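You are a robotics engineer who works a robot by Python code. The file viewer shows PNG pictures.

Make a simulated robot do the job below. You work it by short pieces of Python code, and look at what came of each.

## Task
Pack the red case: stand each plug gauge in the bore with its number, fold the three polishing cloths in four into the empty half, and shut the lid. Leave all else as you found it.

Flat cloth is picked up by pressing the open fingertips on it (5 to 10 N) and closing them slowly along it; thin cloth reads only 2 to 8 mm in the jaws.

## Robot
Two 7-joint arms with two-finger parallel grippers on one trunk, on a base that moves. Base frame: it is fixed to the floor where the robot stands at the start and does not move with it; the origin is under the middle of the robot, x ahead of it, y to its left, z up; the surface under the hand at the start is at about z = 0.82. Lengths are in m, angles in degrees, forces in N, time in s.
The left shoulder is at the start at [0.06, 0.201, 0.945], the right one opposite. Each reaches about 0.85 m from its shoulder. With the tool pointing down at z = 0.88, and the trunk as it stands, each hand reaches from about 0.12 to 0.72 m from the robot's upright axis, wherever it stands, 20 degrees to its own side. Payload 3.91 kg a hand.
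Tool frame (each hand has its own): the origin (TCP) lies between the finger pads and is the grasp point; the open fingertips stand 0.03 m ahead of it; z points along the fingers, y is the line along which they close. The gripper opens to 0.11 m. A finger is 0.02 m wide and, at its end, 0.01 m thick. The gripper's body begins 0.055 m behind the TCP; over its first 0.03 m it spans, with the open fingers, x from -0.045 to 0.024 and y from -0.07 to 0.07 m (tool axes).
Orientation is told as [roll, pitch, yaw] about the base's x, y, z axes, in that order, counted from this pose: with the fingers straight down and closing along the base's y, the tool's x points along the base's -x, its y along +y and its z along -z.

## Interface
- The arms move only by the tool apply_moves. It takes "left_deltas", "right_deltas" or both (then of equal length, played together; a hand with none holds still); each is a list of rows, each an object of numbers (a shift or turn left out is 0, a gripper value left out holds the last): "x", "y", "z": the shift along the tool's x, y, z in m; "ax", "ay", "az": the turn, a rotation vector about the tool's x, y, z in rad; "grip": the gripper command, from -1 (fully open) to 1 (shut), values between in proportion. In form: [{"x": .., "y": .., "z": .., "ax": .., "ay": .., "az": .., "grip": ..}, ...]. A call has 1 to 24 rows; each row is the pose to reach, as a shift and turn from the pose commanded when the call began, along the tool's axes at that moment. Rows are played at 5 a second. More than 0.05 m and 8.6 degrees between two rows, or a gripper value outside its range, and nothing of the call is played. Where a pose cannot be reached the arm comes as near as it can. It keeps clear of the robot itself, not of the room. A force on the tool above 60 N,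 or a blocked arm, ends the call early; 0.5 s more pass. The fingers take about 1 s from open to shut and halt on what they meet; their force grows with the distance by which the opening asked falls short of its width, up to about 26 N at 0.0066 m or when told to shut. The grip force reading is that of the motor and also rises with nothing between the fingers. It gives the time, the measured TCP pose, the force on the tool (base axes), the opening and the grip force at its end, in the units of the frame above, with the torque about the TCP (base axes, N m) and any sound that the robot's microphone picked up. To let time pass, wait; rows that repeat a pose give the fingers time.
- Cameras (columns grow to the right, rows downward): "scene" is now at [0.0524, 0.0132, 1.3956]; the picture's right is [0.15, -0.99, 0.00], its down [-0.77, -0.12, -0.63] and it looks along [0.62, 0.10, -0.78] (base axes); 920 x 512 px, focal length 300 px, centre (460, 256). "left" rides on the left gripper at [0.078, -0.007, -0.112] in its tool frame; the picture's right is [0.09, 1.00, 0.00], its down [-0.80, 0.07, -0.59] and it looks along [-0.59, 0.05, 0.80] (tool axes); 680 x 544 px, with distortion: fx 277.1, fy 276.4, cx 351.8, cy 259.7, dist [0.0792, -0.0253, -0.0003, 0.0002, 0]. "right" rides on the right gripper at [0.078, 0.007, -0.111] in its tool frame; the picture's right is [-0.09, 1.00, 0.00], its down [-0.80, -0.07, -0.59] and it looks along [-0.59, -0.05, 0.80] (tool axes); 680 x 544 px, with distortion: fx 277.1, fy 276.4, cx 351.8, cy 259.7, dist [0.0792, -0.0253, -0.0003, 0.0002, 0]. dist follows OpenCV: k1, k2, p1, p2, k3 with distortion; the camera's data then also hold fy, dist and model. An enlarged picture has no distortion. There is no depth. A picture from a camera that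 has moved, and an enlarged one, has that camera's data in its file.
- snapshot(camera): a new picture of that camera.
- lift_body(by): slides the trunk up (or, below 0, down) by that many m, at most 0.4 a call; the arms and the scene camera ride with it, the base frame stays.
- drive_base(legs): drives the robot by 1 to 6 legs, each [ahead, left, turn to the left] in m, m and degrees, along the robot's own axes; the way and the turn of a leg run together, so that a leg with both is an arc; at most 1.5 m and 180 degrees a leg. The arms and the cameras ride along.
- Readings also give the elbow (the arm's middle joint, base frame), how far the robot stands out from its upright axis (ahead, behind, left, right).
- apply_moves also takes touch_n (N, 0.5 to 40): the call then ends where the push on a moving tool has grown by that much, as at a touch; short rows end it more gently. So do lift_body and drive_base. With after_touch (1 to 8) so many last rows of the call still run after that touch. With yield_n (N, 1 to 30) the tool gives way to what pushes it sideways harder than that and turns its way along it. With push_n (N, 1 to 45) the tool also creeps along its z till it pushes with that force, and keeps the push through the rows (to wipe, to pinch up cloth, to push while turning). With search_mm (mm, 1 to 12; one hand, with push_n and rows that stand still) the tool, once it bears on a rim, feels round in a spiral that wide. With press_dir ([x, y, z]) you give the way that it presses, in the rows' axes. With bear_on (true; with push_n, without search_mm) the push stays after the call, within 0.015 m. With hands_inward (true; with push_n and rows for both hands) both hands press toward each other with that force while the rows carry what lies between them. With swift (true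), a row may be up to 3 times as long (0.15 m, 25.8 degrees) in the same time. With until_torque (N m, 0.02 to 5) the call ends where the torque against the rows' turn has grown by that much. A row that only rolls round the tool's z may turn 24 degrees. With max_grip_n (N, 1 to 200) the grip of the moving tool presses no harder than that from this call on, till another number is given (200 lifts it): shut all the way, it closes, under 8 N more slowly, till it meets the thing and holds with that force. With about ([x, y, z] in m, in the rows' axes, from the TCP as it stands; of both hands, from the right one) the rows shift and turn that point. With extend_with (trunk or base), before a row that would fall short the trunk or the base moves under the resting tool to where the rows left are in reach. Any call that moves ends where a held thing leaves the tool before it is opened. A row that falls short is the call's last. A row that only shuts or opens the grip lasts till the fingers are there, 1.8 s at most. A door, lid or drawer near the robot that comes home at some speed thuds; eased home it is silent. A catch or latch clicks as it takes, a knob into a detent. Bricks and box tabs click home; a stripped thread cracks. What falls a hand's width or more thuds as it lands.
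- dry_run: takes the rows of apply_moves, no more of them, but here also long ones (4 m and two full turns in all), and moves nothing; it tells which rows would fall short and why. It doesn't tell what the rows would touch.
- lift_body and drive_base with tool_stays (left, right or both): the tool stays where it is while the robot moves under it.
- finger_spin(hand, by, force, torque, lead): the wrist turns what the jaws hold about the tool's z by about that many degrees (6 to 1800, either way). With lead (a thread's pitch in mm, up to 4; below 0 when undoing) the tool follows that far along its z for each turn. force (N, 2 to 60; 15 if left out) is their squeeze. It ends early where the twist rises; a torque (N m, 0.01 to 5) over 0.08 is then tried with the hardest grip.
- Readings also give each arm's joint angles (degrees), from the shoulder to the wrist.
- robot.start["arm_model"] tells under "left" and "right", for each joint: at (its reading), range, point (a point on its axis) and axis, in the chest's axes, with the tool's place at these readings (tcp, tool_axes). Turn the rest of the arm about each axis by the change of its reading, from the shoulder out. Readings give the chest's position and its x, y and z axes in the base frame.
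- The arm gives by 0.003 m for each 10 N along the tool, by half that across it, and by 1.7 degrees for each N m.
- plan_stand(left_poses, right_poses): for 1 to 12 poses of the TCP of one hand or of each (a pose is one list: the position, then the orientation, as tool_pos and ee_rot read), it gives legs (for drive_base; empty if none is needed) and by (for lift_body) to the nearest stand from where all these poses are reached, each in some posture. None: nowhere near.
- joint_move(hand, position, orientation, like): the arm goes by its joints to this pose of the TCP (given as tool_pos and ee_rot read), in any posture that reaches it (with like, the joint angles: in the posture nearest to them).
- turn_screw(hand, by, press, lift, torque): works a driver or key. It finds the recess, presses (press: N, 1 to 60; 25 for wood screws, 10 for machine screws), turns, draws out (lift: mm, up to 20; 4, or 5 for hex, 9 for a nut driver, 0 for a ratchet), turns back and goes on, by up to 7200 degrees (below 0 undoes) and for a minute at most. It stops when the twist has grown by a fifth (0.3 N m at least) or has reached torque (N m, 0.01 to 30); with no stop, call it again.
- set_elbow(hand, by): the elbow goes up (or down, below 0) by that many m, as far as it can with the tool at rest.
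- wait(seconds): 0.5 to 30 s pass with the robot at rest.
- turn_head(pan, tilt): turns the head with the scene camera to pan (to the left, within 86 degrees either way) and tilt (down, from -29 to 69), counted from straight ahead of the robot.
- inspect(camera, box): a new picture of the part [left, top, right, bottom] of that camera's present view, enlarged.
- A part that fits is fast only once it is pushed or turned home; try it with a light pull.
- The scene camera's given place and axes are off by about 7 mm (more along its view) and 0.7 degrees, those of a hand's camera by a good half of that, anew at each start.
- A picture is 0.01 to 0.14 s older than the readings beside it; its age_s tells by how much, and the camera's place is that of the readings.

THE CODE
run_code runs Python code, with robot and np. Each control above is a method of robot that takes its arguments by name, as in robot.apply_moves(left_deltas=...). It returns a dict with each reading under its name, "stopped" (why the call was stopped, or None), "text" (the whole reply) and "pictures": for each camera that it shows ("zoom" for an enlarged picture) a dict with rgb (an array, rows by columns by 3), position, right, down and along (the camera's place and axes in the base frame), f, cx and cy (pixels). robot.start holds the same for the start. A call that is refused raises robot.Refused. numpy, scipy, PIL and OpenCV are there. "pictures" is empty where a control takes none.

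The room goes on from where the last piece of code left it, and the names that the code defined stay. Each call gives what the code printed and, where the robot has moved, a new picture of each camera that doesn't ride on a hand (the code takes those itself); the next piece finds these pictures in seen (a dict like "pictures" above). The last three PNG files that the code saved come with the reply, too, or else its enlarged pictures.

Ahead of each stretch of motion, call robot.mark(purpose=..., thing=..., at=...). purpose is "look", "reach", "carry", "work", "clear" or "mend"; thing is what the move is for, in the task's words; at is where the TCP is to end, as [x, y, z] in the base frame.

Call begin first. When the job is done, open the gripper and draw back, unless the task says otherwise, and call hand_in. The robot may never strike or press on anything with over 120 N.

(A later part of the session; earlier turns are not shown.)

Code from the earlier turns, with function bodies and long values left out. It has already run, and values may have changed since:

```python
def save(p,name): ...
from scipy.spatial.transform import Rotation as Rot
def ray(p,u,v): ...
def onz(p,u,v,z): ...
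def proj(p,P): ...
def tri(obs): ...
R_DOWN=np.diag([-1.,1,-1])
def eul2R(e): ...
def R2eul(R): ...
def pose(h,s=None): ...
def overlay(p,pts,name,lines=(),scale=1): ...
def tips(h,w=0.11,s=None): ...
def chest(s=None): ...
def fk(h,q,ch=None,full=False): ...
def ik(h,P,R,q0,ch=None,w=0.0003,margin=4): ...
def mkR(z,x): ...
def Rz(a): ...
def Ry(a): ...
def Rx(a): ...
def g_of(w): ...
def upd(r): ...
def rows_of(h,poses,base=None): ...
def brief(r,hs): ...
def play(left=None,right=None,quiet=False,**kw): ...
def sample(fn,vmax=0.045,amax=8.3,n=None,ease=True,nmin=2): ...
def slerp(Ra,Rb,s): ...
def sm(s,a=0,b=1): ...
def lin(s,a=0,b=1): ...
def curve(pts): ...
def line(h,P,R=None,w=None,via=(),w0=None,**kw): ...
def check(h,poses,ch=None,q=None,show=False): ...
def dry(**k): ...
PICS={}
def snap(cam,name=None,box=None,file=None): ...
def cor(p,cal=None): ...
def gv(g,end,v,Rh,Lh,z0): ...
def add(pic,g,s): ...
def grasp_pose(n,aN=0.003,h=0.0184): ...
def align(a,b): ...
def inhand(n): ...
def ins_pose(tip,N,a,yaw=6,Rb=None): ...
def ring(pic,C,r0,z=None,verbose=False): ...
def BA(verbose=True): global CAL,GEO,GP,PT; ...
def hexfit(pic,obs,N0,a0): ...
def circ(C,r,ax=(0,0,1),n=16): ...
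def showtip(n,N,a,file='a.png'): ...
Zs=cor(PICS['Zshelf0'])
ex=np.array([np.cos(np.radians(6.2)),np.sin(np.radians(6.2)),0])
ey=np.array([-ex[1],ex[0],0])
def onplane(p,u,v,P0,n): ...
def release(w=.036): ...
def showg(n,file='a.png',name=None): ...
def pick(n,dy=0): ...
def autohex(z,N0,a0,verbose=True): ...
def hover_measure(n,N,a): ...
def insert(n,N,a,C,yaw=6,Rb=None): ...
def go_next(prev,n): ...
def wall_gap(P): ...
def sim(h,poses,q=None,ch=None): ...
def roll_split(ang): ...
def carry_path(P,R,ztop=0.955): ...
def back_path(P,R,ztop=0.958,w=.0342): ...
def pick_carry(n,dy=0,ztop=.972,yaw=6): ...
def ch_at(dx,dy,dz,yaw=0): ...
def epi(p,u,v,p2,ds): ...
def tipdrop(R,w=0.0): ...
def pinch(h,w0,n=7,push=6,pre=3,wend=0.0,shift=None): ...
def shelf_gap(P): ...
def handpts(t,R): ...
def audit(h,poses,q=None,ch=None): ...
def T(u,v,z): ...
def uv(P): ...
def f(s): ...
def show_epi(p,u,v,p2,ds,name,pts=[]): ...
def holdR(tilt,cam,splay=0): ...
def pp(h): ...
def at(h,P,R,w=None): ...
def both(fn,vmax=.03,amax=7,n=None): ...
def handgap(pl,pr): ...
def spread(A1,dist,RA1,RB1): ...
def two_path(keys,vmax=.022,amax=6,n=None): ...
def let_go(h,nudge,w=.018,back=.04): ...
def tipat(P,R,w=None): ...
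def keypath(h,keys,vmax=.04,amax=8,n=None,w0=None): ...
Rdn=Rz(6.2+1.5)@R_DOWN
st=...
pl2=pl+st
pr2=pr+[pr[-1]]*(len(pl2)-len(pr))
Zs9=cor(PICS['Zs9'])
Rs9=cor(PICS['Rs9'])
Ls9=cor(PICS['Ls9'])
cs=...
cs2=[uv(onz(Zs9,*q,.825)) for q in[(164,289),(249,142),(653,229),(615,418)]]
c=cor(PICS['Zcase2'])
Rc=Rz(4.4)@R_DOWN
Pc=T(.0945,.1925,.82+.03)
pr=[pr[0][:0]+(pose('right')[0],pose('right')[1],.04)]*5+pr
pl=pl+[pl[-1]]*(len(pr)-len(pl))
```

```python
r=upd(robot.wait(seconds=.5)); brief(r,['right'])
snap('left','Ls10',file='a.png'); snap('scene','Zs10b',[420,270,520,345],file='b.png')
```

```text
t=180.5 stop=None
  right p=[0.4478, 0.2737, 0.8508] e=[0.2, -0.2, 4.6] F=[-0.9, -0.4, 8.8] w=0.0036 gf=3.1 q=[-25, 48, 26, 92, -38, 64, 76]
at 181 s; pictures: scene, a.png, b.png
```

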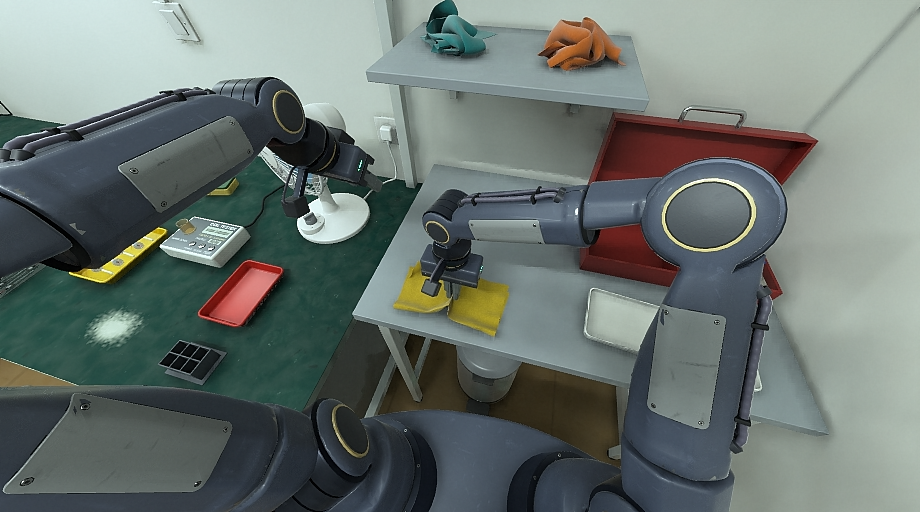

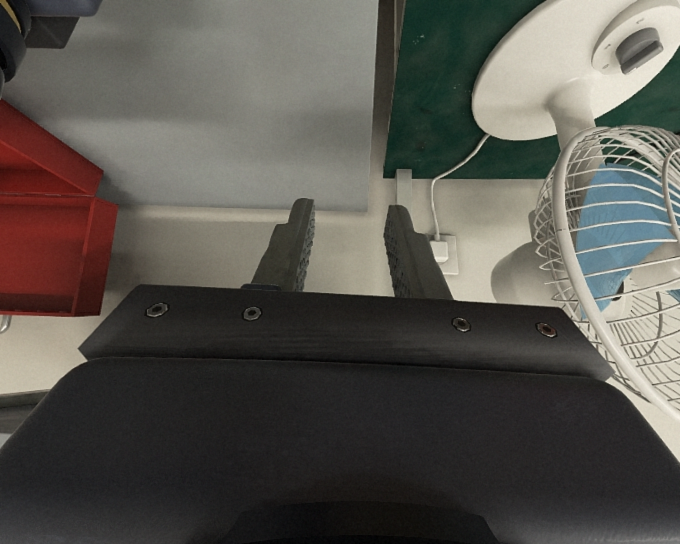

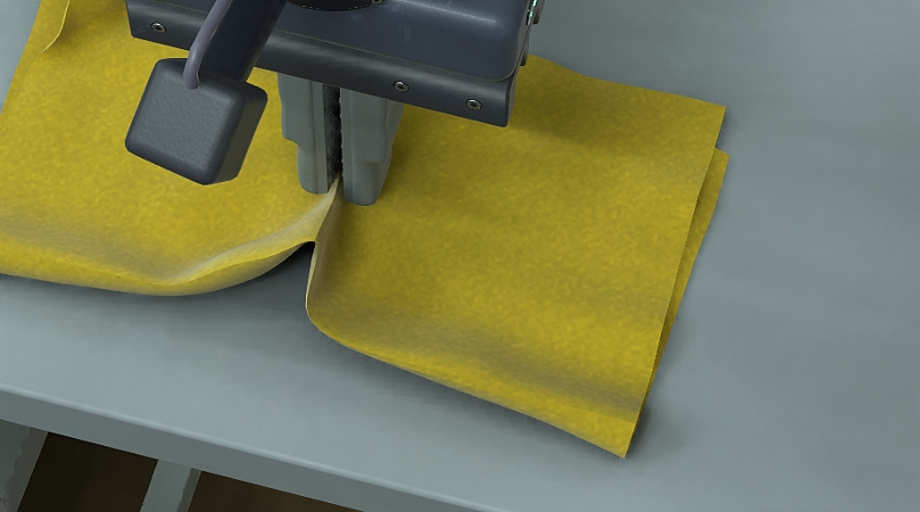

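```python
Zs10=cor(PICS['Zs10'])
for nm,q in dict(nearL=(190,312),lowFarL=(251,156),topFarL=(282,138),topFarR=(627,230),lowFarR=(629,256),nearR=(571,425),nearMidR=(397,350),nearMidL=(335,334)).items(): print(nm,uv(onz(Zs10,*q,.825)))
snap('right','Rs10',file='a.png')
print(r['text'])
```

```text
nearL [0.033  0.0792 0.825 ]
lowFarL [0.1439 0.0735 0.825 ]
topFarL [0.1621 0.0873 0.825 ]
topFarR [0.1485 0.3071 0.825 ]
lowFarR [0.1311 0.311  0.825 ]
nearR [0.0213 0.2977 0.825 ]
nearMidR [0.0397 0.1978 0.825 ]
nearMidL [0.0404 0.162  0.825 ]
time: 180.5
left_tool_pos: [0.4798, 0.4609, 1.0594]
left_ee_rot: [0.1, -35.0, 0.2]
left_ft_force: [0.7, -0.4, 0.1]
left_mean force: [0.72, -0.46, 0.03]
left_torque: [0.04, 0.09, 0.02]
left_width: 0.0391
left_finger_force: 0.1
left_joint angles: [41.2, -5.1, 41.7, 101.5, -10.0, 48.2, -12.1]
left_elbow: [0.056, 0.409, 1.268]
right_tool_pos: [0.4478, 0.2737, 0.8508]
right_ee_rot: [0.2, -0.2, 4.6]
right_ft_force: [-0.9, -0.4, 8.8]
right_mean force: [-0.92, -0.38, 8.88]
right_torque: [-0.02, 0.05, 0.0]
right_width: 0.0036
right_finger_force: 3.1
right_joint angles: [-25.0, 48.4, 26.3, 92.1, -37.6, 64.0, 76.1]
right_elbow: [0.401, -0.006, 1.192]
trunk travel left (down, up): [-0.388, 0.202]
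robot x, y, heading: [0.084, 0.109, 12.0]
stands out: [0.49, 0.29, 0.36, 0.29]
chest position: [0.0816, 0.1099, 0.9443]
chest axes: [[0.9785, 0.2064, -0.0011], [-0.2064, 0.9785, -0.0007], [0.0009, 0.0009, 1.0]]
head pan, tilt: [8.8, 51.0]
at 181 s; pictures: a.png
```

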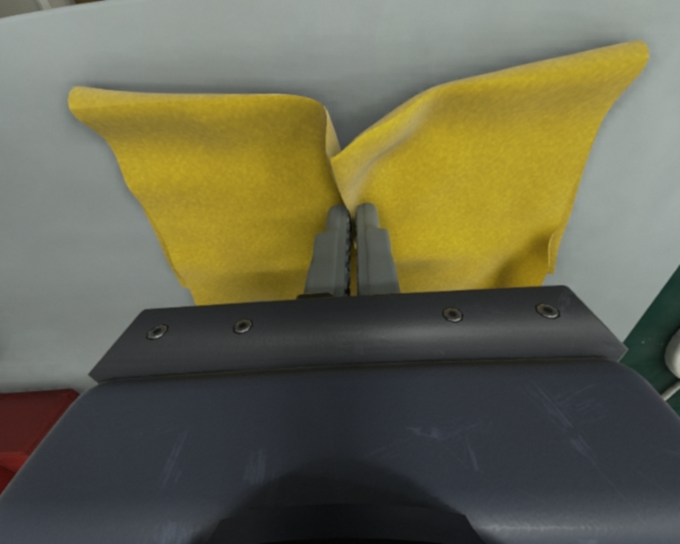

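```python
t,R_=pose('right')
r=play(right=[(t,R_,0.0),(t,R_,0.0)])
```

```text
t=181.0 stop=None
  right p=[0.4478, 0.2737, 0.8508] e=[0.2, -0.2, 4.6] F=[-1.0, -0.7, 9.1] w=0.0036 gf=3.3 q=[-25, 48, 26, 92, -38, 64, 76]
  right joints allow a turn about the tool's z of: [170.0, -270.0]
at 181 s; pictures: scene
```

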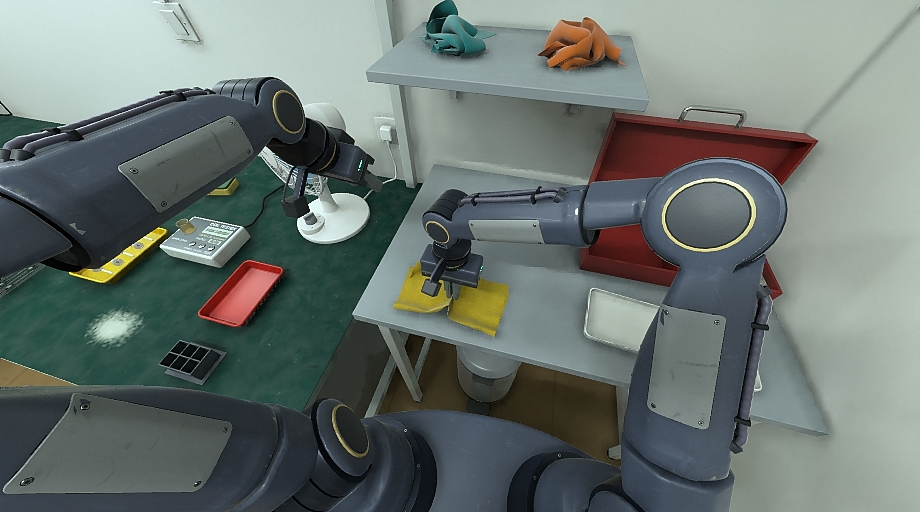

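```python
r=play(right=[(t,R_,0.0),(t,R_,0.0)],max_grip_n=25)
if r['right_finger_force']<10:
    r=play(right=[(t-[0,0,.0022],R_,0.007),(t-[0,0,.0022],R_,0.0)],max_grip_n=200)
snap('right',None,[200,80,500,320],file='b.png')
```

```text
t=181.5 stop=None
  right p=[0.4478, 0.2737, 0.8508] e=[0.2, -0.2, 4.6] F=[-1.2, -0.4, 8.7] w=0.0036 gf=4.3 q=[-25, 48, 26, 92, -38, 64, 76]
  right joints allow a turn about the tool's z of: [170.0, -270.0]
t=182.4 stop=None
  right p=[0.4479, 0.2742, 0.8508] e=[0.3, -0.3, 4.6] F=[0.6, -0.6, 14.1] w=0.0022 gf=25.9 q=[-25, 48, 26, 92, -38, 64, 76]
  right joints allow a turn about the tool's z of: [170.0, -270.0]
at 183 s; pictures: scene, b.png
```

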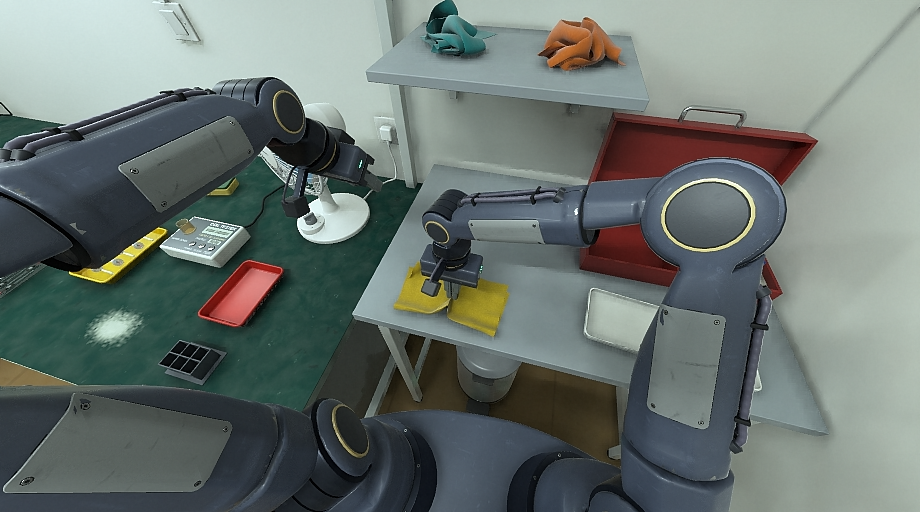

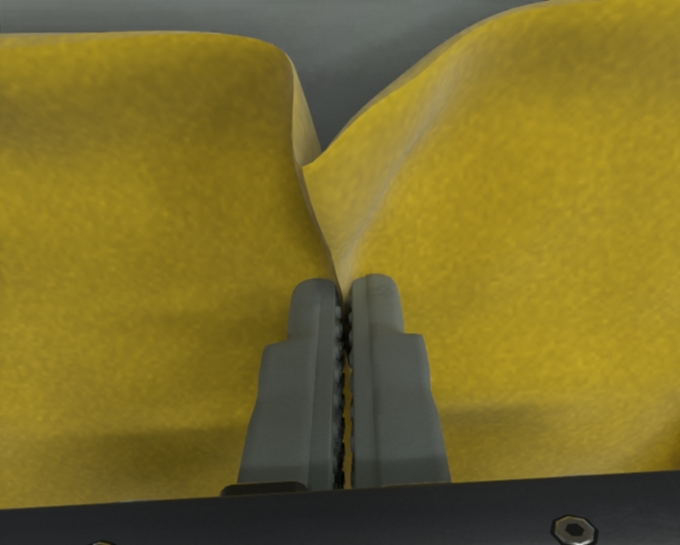

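```python
t,R_=pose('right')
robot.mark(purpose='work',thing='yellow polishing cloth',at=(t+[0,0,.14]).tolist())
r=play(right=[(t+[0,0,d],R_) for d in(.008,.018,.03,.04,.045)])
snap('scene','Zs11',[360,225,570,360],file='a.png'); snap('right','Rs11',file='b.png')
```

```text
t=183.8 stop=None
  right p=[0.4467, 0.2738, 0.8901] e=[0.1, -0.1, 4.6] F=[-0.3, 0.2, 0.0] w=0.0021 gf=26.1 q=[-26, 45, 28, 90, -35, 69, 74]
  right joints allow a turn about the tool's z of: [170.0, -270.0]
at 184 s; pictures: scene, a.png, b.png
```

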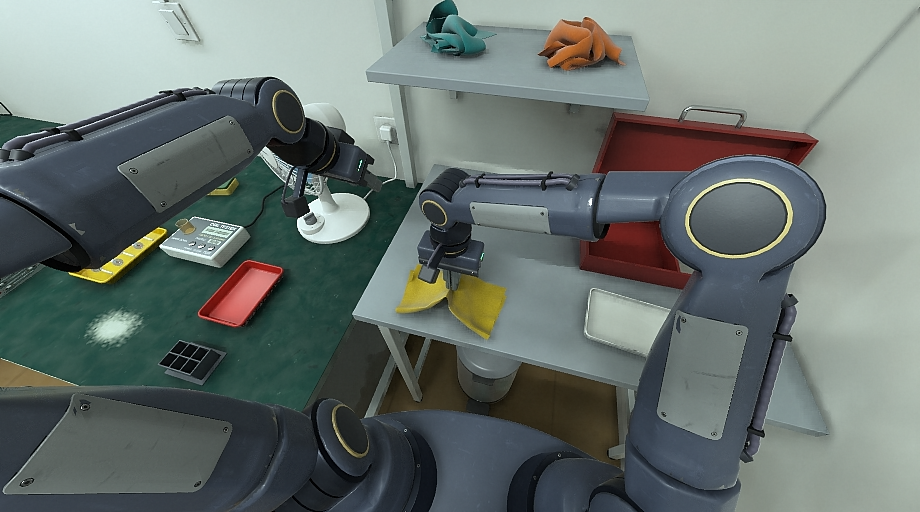

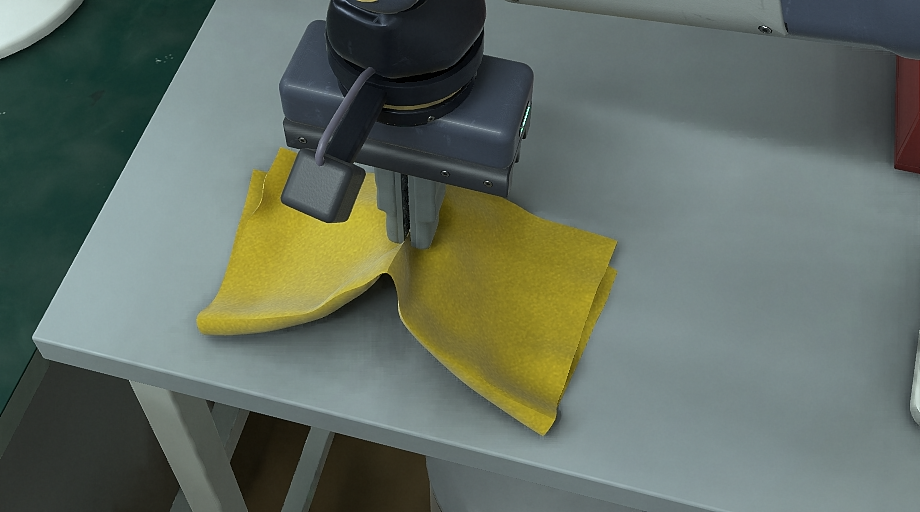

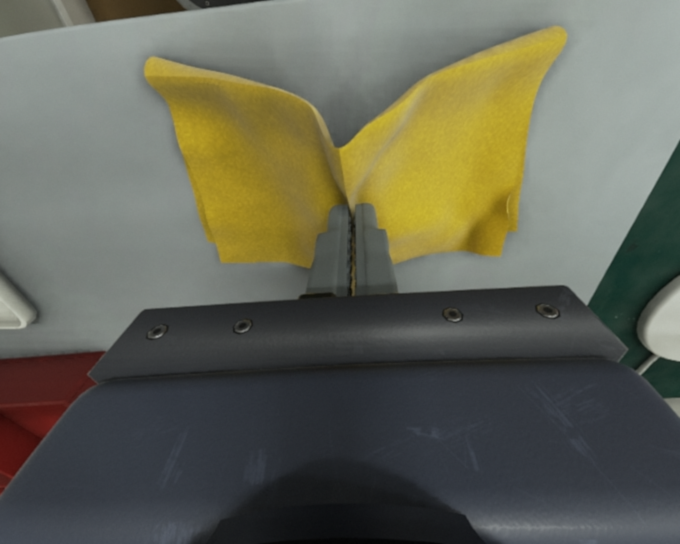

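```python
t,R_=pose('right')
r=play(right=line('right',T(.105,.1925,.985),R_,vmax=.018))
snap('scene','Zs12',[380,230,540,345],file='a.png'); snap('right','Rs12',file='b.png'); snap('left','Ls12',file='c.png')
```

```text
t=185.8 stop=None
  right p=[0.4578, 0.2749, 0.9851] e=[0.1, -0.1, 4.6] F=[-0.1, -0.1, 0.3] w=0.0021 gf=26.0 q=[-27, 41, 31, 77, -31, 85, 70]
  right joints allow a turn about the tool's z of: [160.0, -260.0]
at 186 s; pictures: scene, a.png, b.png, c.png
```

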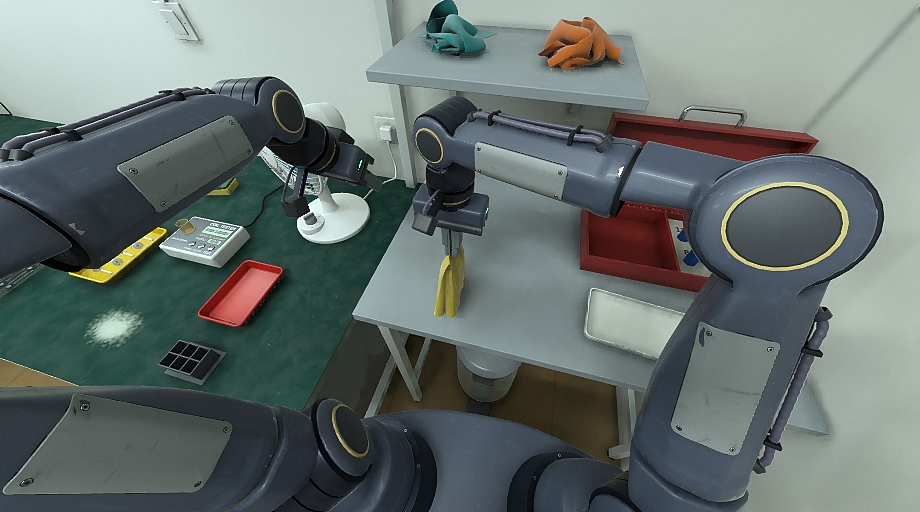

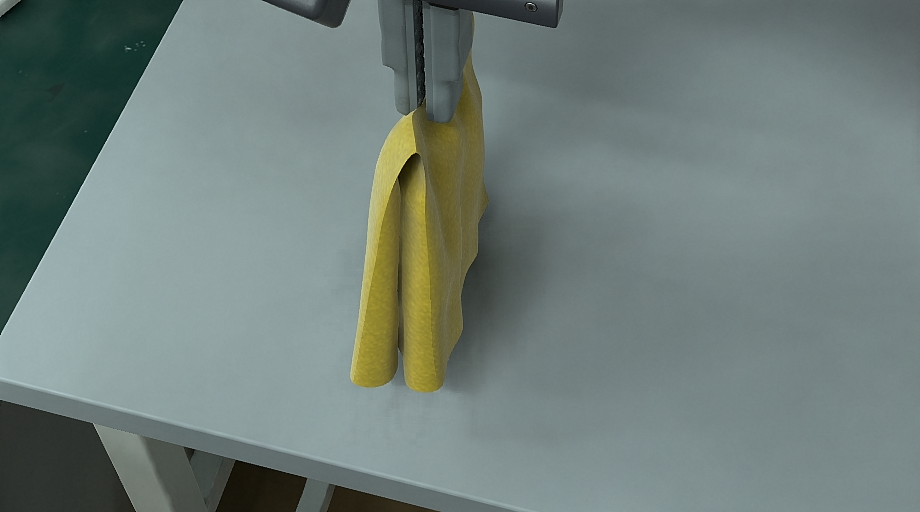

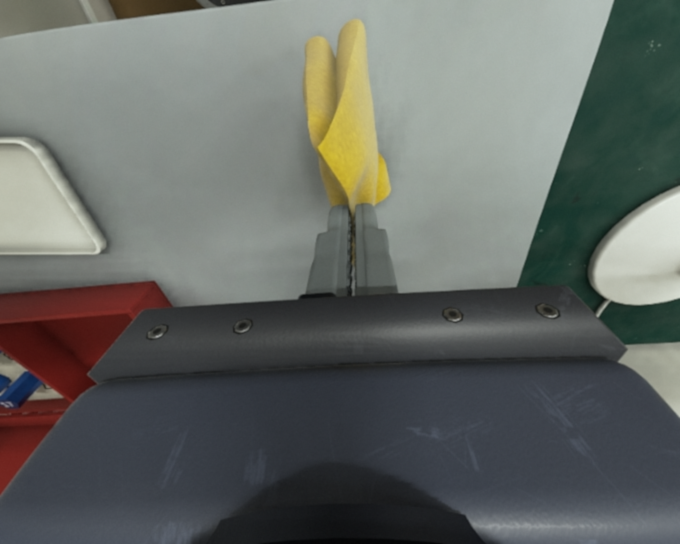

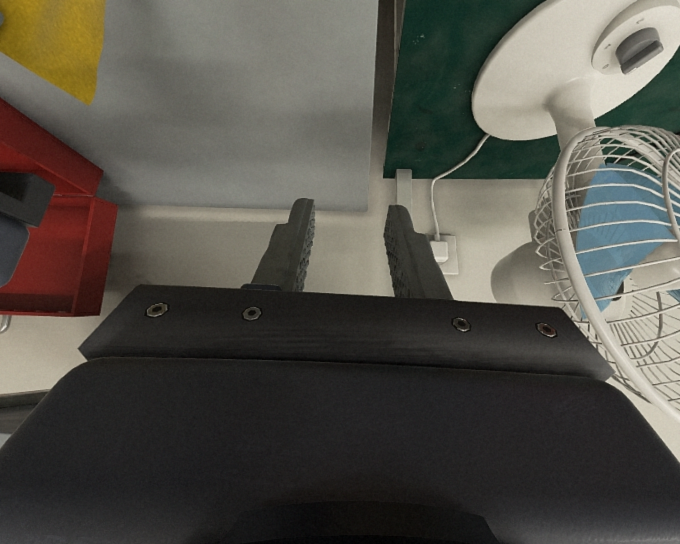

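```python
Zs12=cor(PICS['Zs12']);Rs12=cor(PICS['Rs12']);Ls12=cor(PICS['Ls12'])
for nm,o in dict(nearL=[(Zs12,368,385),(Rs12,353,21)],nearR=[(Zs12,424,391),(Rs12,318,38)],spine=[(Zs12,416,153),(Rs12,318,149)]).items():
    P,e=tri(o); print(nm,uv(P),e)
snap('left','zls12',[0,0,170,136],file='a.png'); snap('right','zrs12',[250,10,480,230],file='b.png')
o,d=ray(Ls12,91,104); print('far top',uv(onplane(Ls12,91,104,T(0,.19,0),ey)))
```

```text
nearL [0.0189 0.1849 0.8611] [array([-4.5,  0.3]), array([-2.8,  2. ])]
nearR [0.0245 0.2085 0.8561] [array([-4.5,  0.9]), array([-2.4,  2.2])]
spine [0.0588 0.2012 0.9834] [array([ 0. , -0.1]), array([ 0. , -0.1])]
far top [0.1713 0.19   0.953 ]
at 186 s; pictures: a.png, b.png
```

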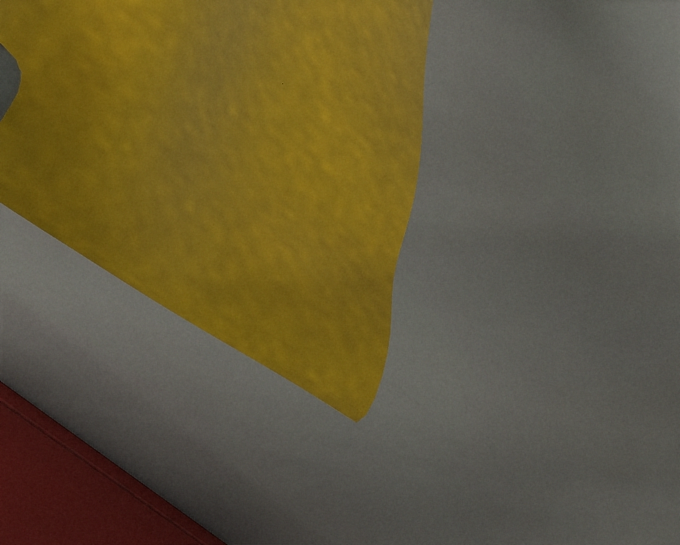

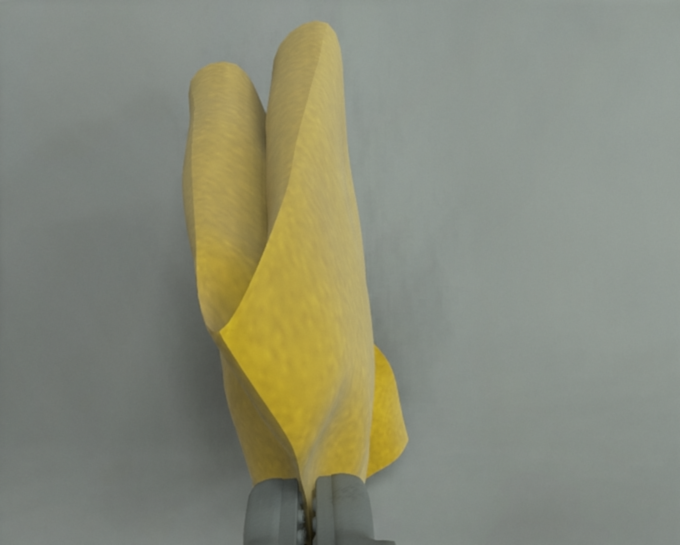

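```python
def Rax(a,deg): return Rot.from_rotvec(np.array(a)*np.radians(deg)).as_matrix()
def packR(side,fwd,yaw=0):
    """side: fingers lean toward table-left (wrist leads to the right); fwd: fingers lean away from the robot"""
    return Rz(yaw)@Rax(ex,side)@Rax(ey,-fwd)@Rz(6.2)@R_DOWN
def tp(u,v,z,R,w=None): return (T(u,v,z)-R@[0,0,.03],R,w)
print(packR(30,0)[:,2]@ey,packR(0,15)[:,2]@ex)
keys=[tp(.13,.27,.975,packR(15,12)),tp(.21,.38,.975,packR(40,15)),tp(.31,.42,.965,packR(45,15)),tp(.338,.455,.935,packR(45,15)),tp(.34,.50,.905,packR(42,15))]
pr=keypath('right',keys,vmax=.025,amax=6); o=audit('right',pr); dry(right=pr)
keys2=[tp(.34,.55,.885,packR(30,15)),tp(.34,.585,.862,packR(18,15)),tp(.34,.605,.84,packR(10,15))]
for k in keys2:
    hp=np.array([uv(p) for p in handpts(k[0],k[1])]); print(hp.min(0).round(3),hp.max(0).round(3))
audit('right',keys2,o[-1][0])
```

```text
0.49999999999999994 0.25881904510252074
right n 20 err 0.0000 0.0 shelf arm 0.074 hand 0.033 body z 0.915 step 9 end q [33. 37. 30. 73.  6. 58. -6.] elbow [ 0.39 -0.23  1.16] wrist [ 0.68 -0.16  1.07]
dry: every row is in reach
[0.207 0.527 0.885] [0.361 0.689 1.056]
[0.207 0.542 0.862] [0.361 0.7   1.033]
[0.207 0.549 0.84 ] [0.361 0.701 1.006]
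right n 3 err 0.0000 0.0 shelf arm 0.164 hand 0.161 body z 0.903 step 10 end q [ 24.  36.  14.  74. -19.  54.  -0.] elbow [ 0.39 -0.2   1.17] wrist [ 0.68 -0.16  1.06]
at 186 s; pictures: scene
```

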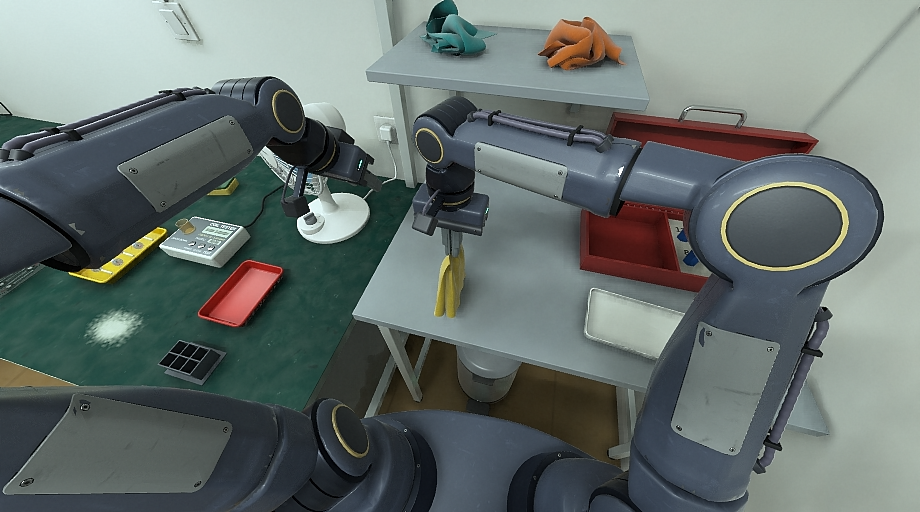

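```python
robot.mark(purpose='carry',thing='yellow polishing cloth',at=keys2[-1][0].tolist())
pr=keypath('right',keys+keys2[:1],vmax=.025,amax=6)
r=play(right=pr)
snap('scene','Zc1',[520,170,720,300],file='a.png'); snap('right','Rc1',file='b.png'); snap('left','Lc1',[0,90,200,300],file='c.png')
```

```text
t=191.7 stop=None
  right p=[0.7215, -0.0706, 0.9104] e=[30.7, -13.0, -1.9] F=[-0.5, 0.6, -0.8] w=0.0021 gf=25.6 q=[31, 35, 24, 72, -2, 59, -5]
  right joints allow a turn about the tool's z of: [200.0, -190.0]
at 192 s; pictures: scene, a.png, b.png, c.png
```

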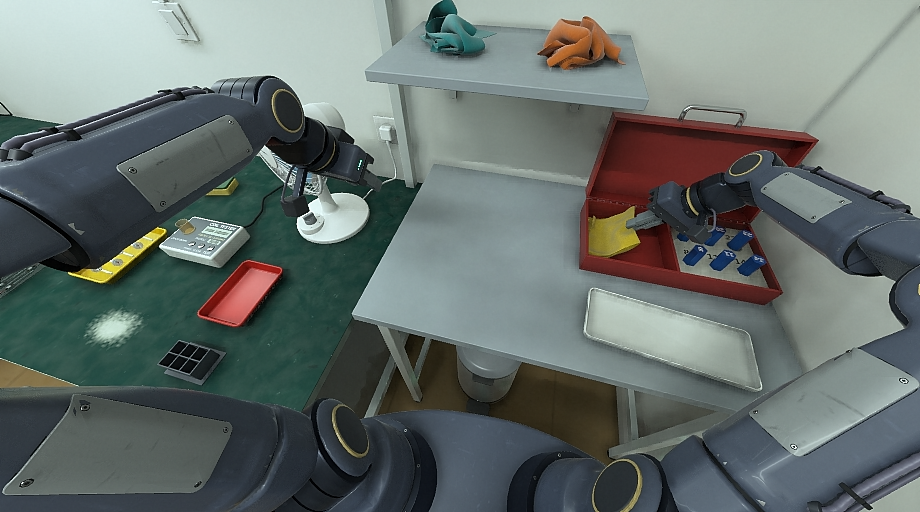

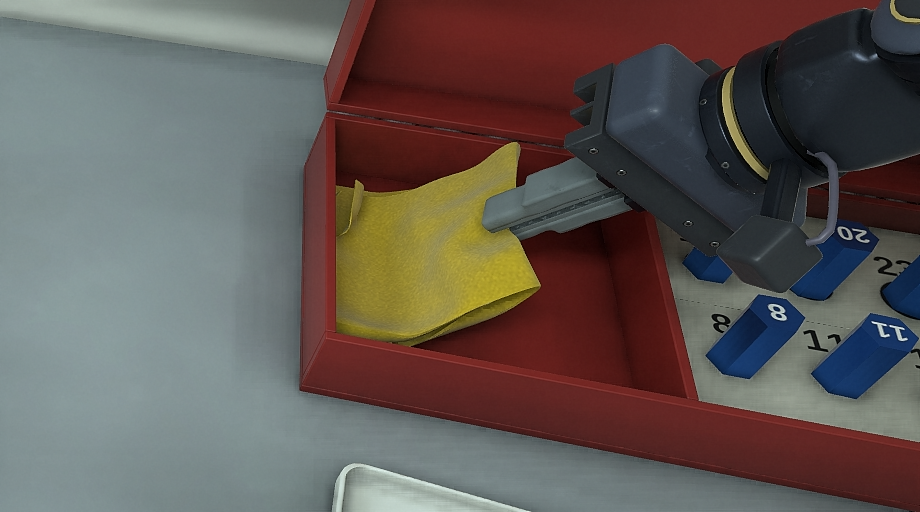

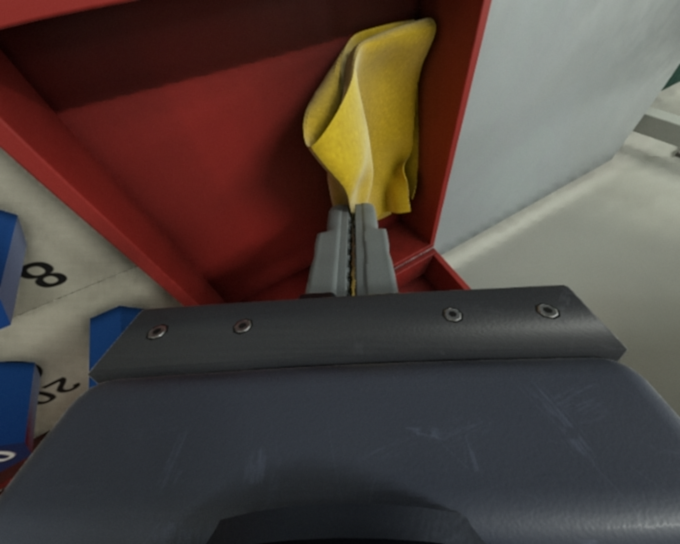

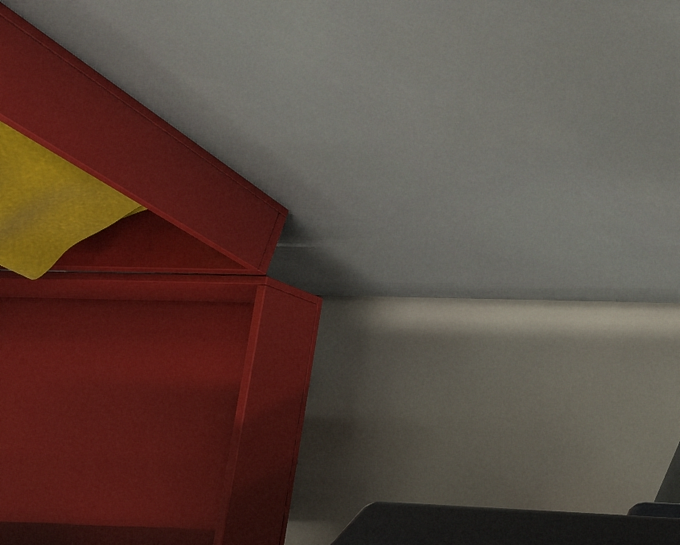

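```python
Zc1=cor(PICS['Zc1']);Rc1=cor(PICS['Rc1'])
print('spine near',uv(tri([(Zc1,540,287),(Rc1,308,147)])[0]))
for nm,p,q in(('trail near',Rc1,(434,22)),('trail far',Rc1,(410,212)),('trail far s',Zc1,(337,186))): print(nm,uv(onz(p,*q,.832)))
print('spine far',uv(tri([(Zc1,517,143),(cor(PICS['Lc1']),35,280)])[0]))
snap('right','zrc1',[270,0,500,230],file='a.png')
```

```text
spine near [0.2871 0.5683 0.8889]
trail near [0.2784 0.4593 0.832 ]
trail far [0.4194 0.461  0.832 ]
trail far s [0.4086 0.4777 0.832 ]
spine far [0.4024 0.5637 0.8958]
at 192 s; pictures: a.png
```

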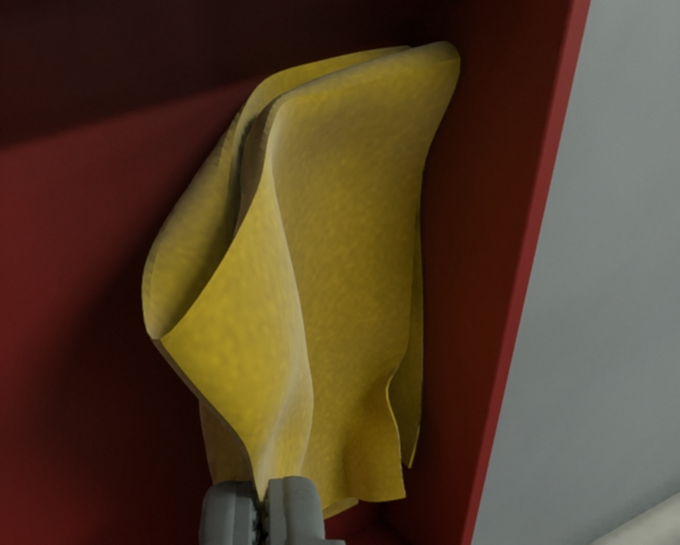

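```python
pr=keypath('right',[tp(.338,.583,.865,packR(20,13)),tp(.337,.604,.841,packR(12,10))],vmax=.014,amax=4); audit('right',pr)
r=play(right=pr)
snap('scene','Zc2',[570,190,700,290],file='a.png'); snap('right','Rc2',[250,20,560,270],file='b.png')
```

```text
right n 6 err 0.0000 0.0 shelf arm 0.167 hand 0.164 body z 0.904 step 3 end q [ 24.  38.  15.  69. -18.  62.  -2.] elbow [ 0.4  -0.2   1.16] wrist [ 0.7  -0.16  1.07]
t=193.3 stop=None
  right p=[0.7282, -0.1157, 0.8693] e=[12.5, -9.8, 4.5] F=[-0.2, 0.3, -0.1] w=0.0021 gf=26.4 q=[24, 38, 15, 69, -17, 62, -3]
  right joints allow a turn about the tool's z of: [210.0, -190.0]
at 193 s; pictures: scene, a.png, b.png
```

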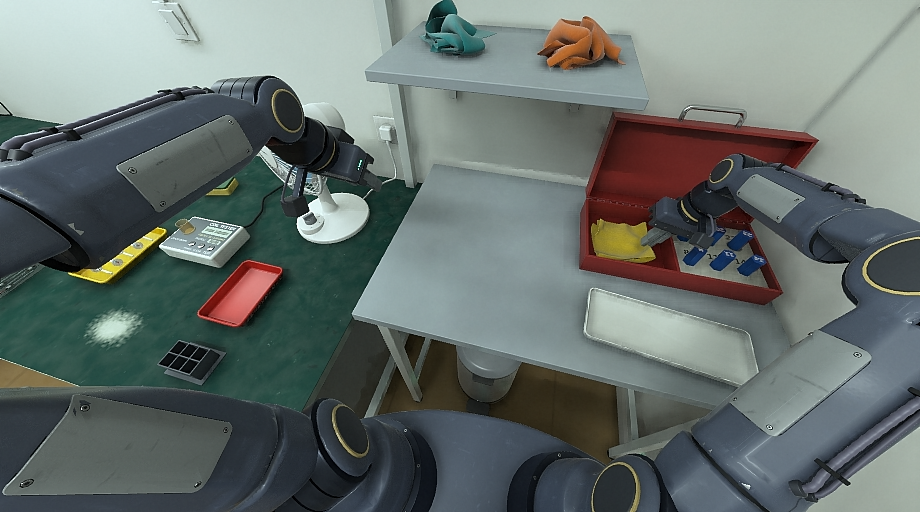

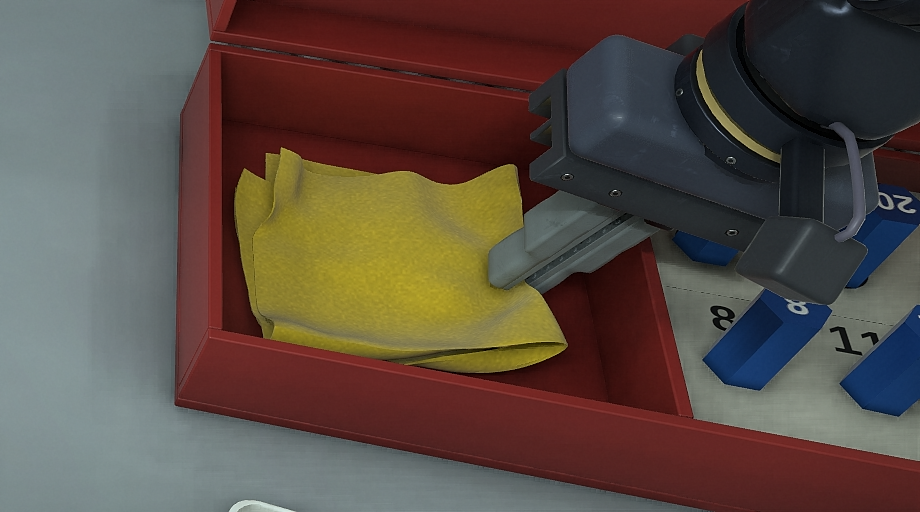

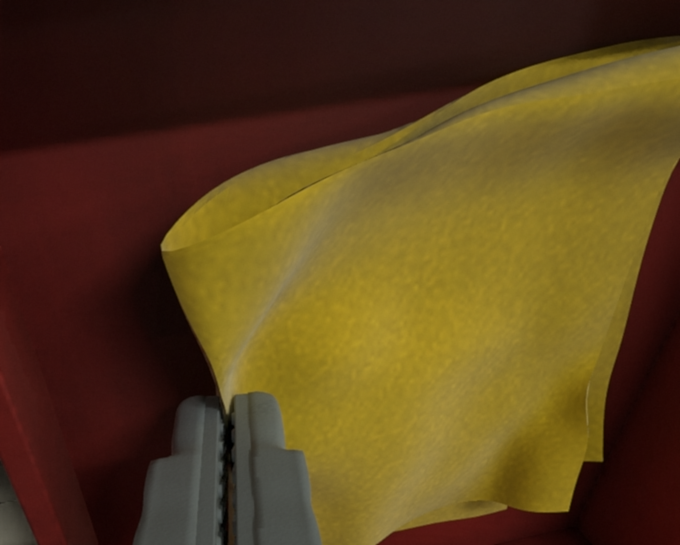

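```python
def drop_pack(w=.014):
    t,R=pose('right'); s=-ey*.003
    return [(t+s+[0,0,.002],R,w),(t+s+[0,0,.003],R,w),(t+s*1.6+[0,0,.015],R,w),(t+s*2+[0,0,.04],R,w),(t+s*2-ex*.015+[0,0,.075],R,w),(t+s*2-ex*.04+[0,0,.09],R,w)]
pr=drop_pack()
robot.mark(purpose='clear',thing='yellow polishing cloth',at=pr[-1][0].tolist())
r=play(right=pr)
snap('scene','Zc3',[570,190,700,290],file='a.png'); snap('right','Rc3',[220,40,560,300],file='b.png'); snap('scene','Zteal',[405,0,515,70],file='c.png'); snap('scene','Zor',[525,5,640,80])
```

```text
t=195.1 stop=None
  right p=[0.6895, -0.1252, 0.9595] e=[12.5, -9.8, 4.5] F=[0.0, 0.0, -0.1] w=0.0141 gf=0.0 q=[24, 27, 16, 71, -14, 71, -3]
  right joints allow a turn about the tool's z of: [190.0, -190.0]
at 195 s; pictures: scene, a.png, b.png, c.png
```

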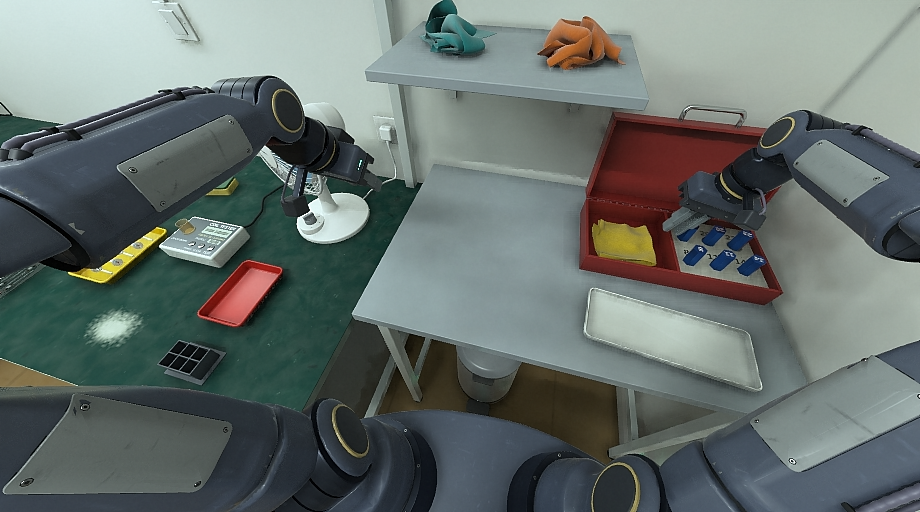

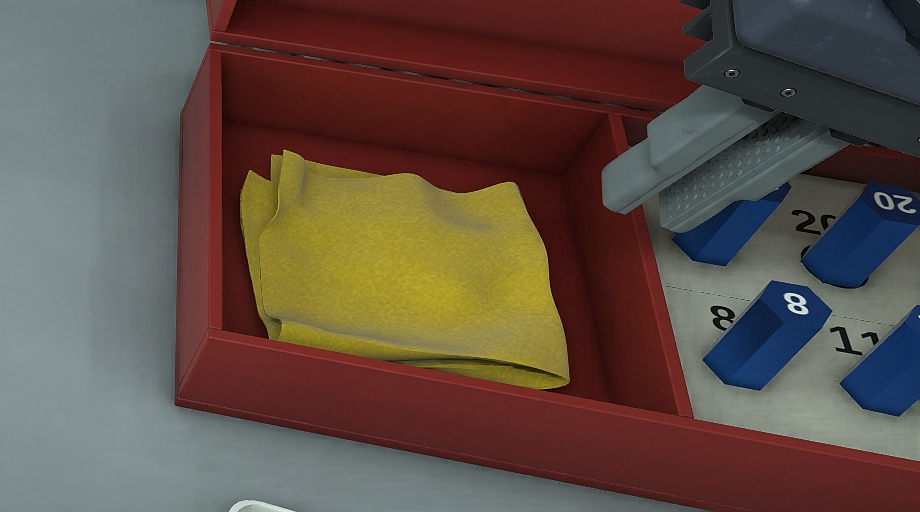

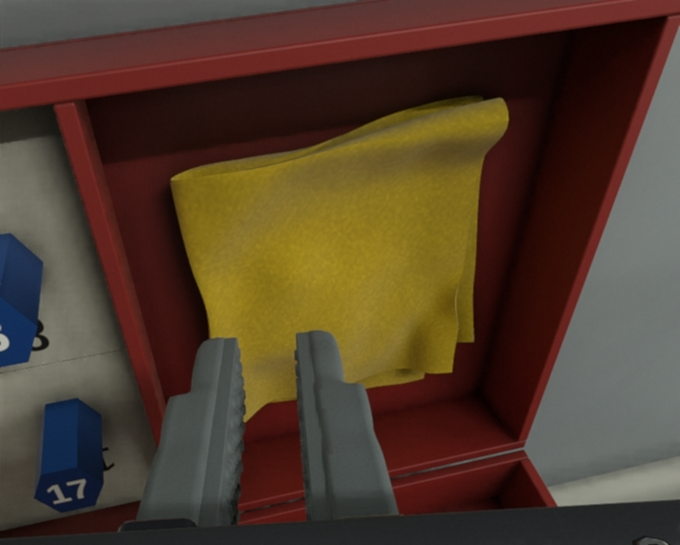

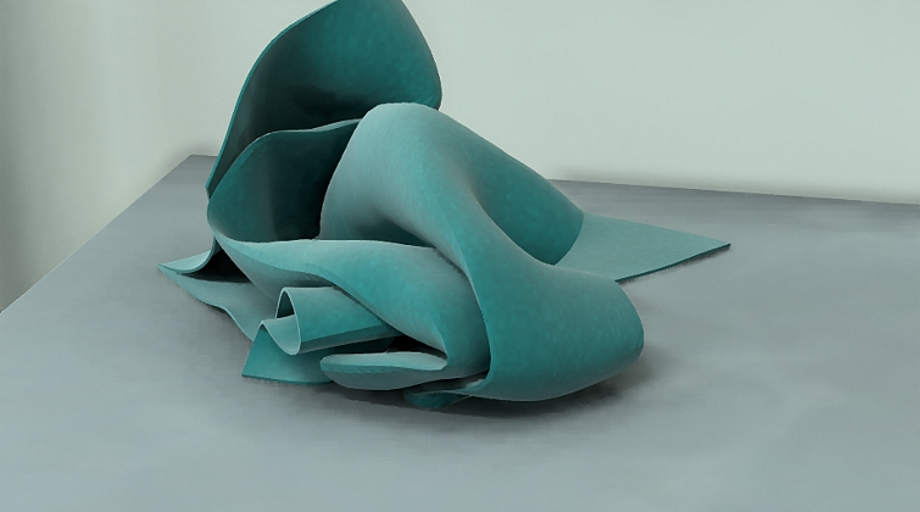

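```python
Z8=cor(PICS['Zshelf8'])
for nm,o in dict(tealR=[(Zs,456,73),(Z8,423,96)],tealL=[(Zs,213,95),(Z8,199,104)],tealF=[(Zs,243,134),(Z8,232,147)],tealTop=[(Zs,295,18),(Z8,295,40)],orR=[(Zs,809,130),(Z8,795,185)],orL=[(Zs,555,118),(Z8,539,155)],orTop=[(Zs,617,14),(Z8,609,53)],orF=[(Zs,598,153),(Z8,577,193)]).items():
    P,e=tri(o); print(nm,P,uv(P),e)
save(PICS['Zor'],'a.png')
```

```text
tealR [0.8673 0.3329 1.1876] [0.519  0.1792 1.1876] [array([ 0.1, -0.7]), array([-0.2,  0.5])]
tealL [0.8004 0.4813 1.1864] [0.4685 0.0244 1.1864] [array([ 0.1, -0.3]), array([-0.1,  0.2])]
tealF [0.7131 0.4151 1.1913] [0.3745 0.0809 1.1913] [array([ 0.1, -0.9]), array([-0.3,  0.7])]
tealTop [0.7863 0.3996 1.2321] [0.4457 0.1041 1.2321] [array([ 0.1, -0.6]), array([-0.2,  0.4])]
orR [0.773  0.0753 1.19  ] [0.3974 0.4251 1.19  ] [array([ 0.3, -1. ]), array([-0.4,  0.8])]
orL [0.7295 0.222  1.2025] [0.37   0.2745 1.2025] [array([ 0.2, -1.4]), array([-0.5,  1.1])]
orTop [0.8241 0.2036 1.232 ] [0.462  0.3031 1.232 ] [array([ 0.2, -1.2]), array([-0.4,  0.9])]
orF [0.7174 0.1945 1.1895] [0.355  0.3006 1.1895] [array([ 0.3, -1.4]), array([-0.6,  1.2])]
at 195 s; pictures: a.png
```

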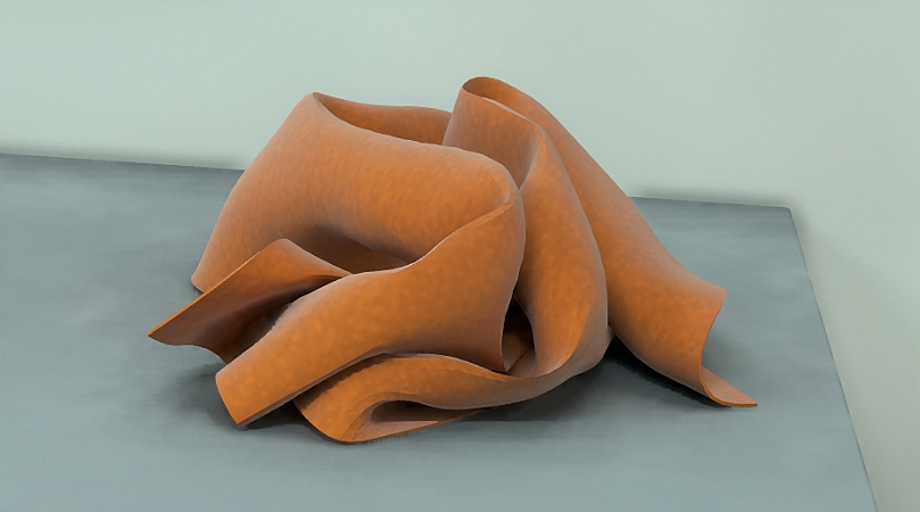

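```python
robot.mark(purpose='reach',thing='teal polishing cloth',at=[0.70,0.41,1.22])
r=upd(robot.lift_body(by=0.17)); brief(r,['left','right'])
S_=snap('scene','S20')
for nm,P in(('teal',[.78,.41,1.2]),('or',[.77,.15,1.2])):
    u,v=proj(cor(S_),P); snap('scene','Z%s20'%nm,[u-58,v-36,u+58,v+34],file=nm+'.png')
snap('left','L20',file='c.png')
```

```text
t=197.8 stop=None
  left p=[0.4807, 0.4601, 1.2289] e=[0.2, -35.0, 0.2] F=[0.6, -0.4, -0.1] w=0.0391 gf=0.0 q=[46, -6, 46, 102, -9, 48, -13]
  right p=[0.6898, -0.1257, 1.1289] e=[12.5, -9.8, 4.5] F=[-0.1, 0.0, 0.0] w=0.0141 gf=0.0 q=[25, 27, 18, 71, -15, 71, -2]
at 198 s; pictures: scene, teal.png, or.png, c.png
```

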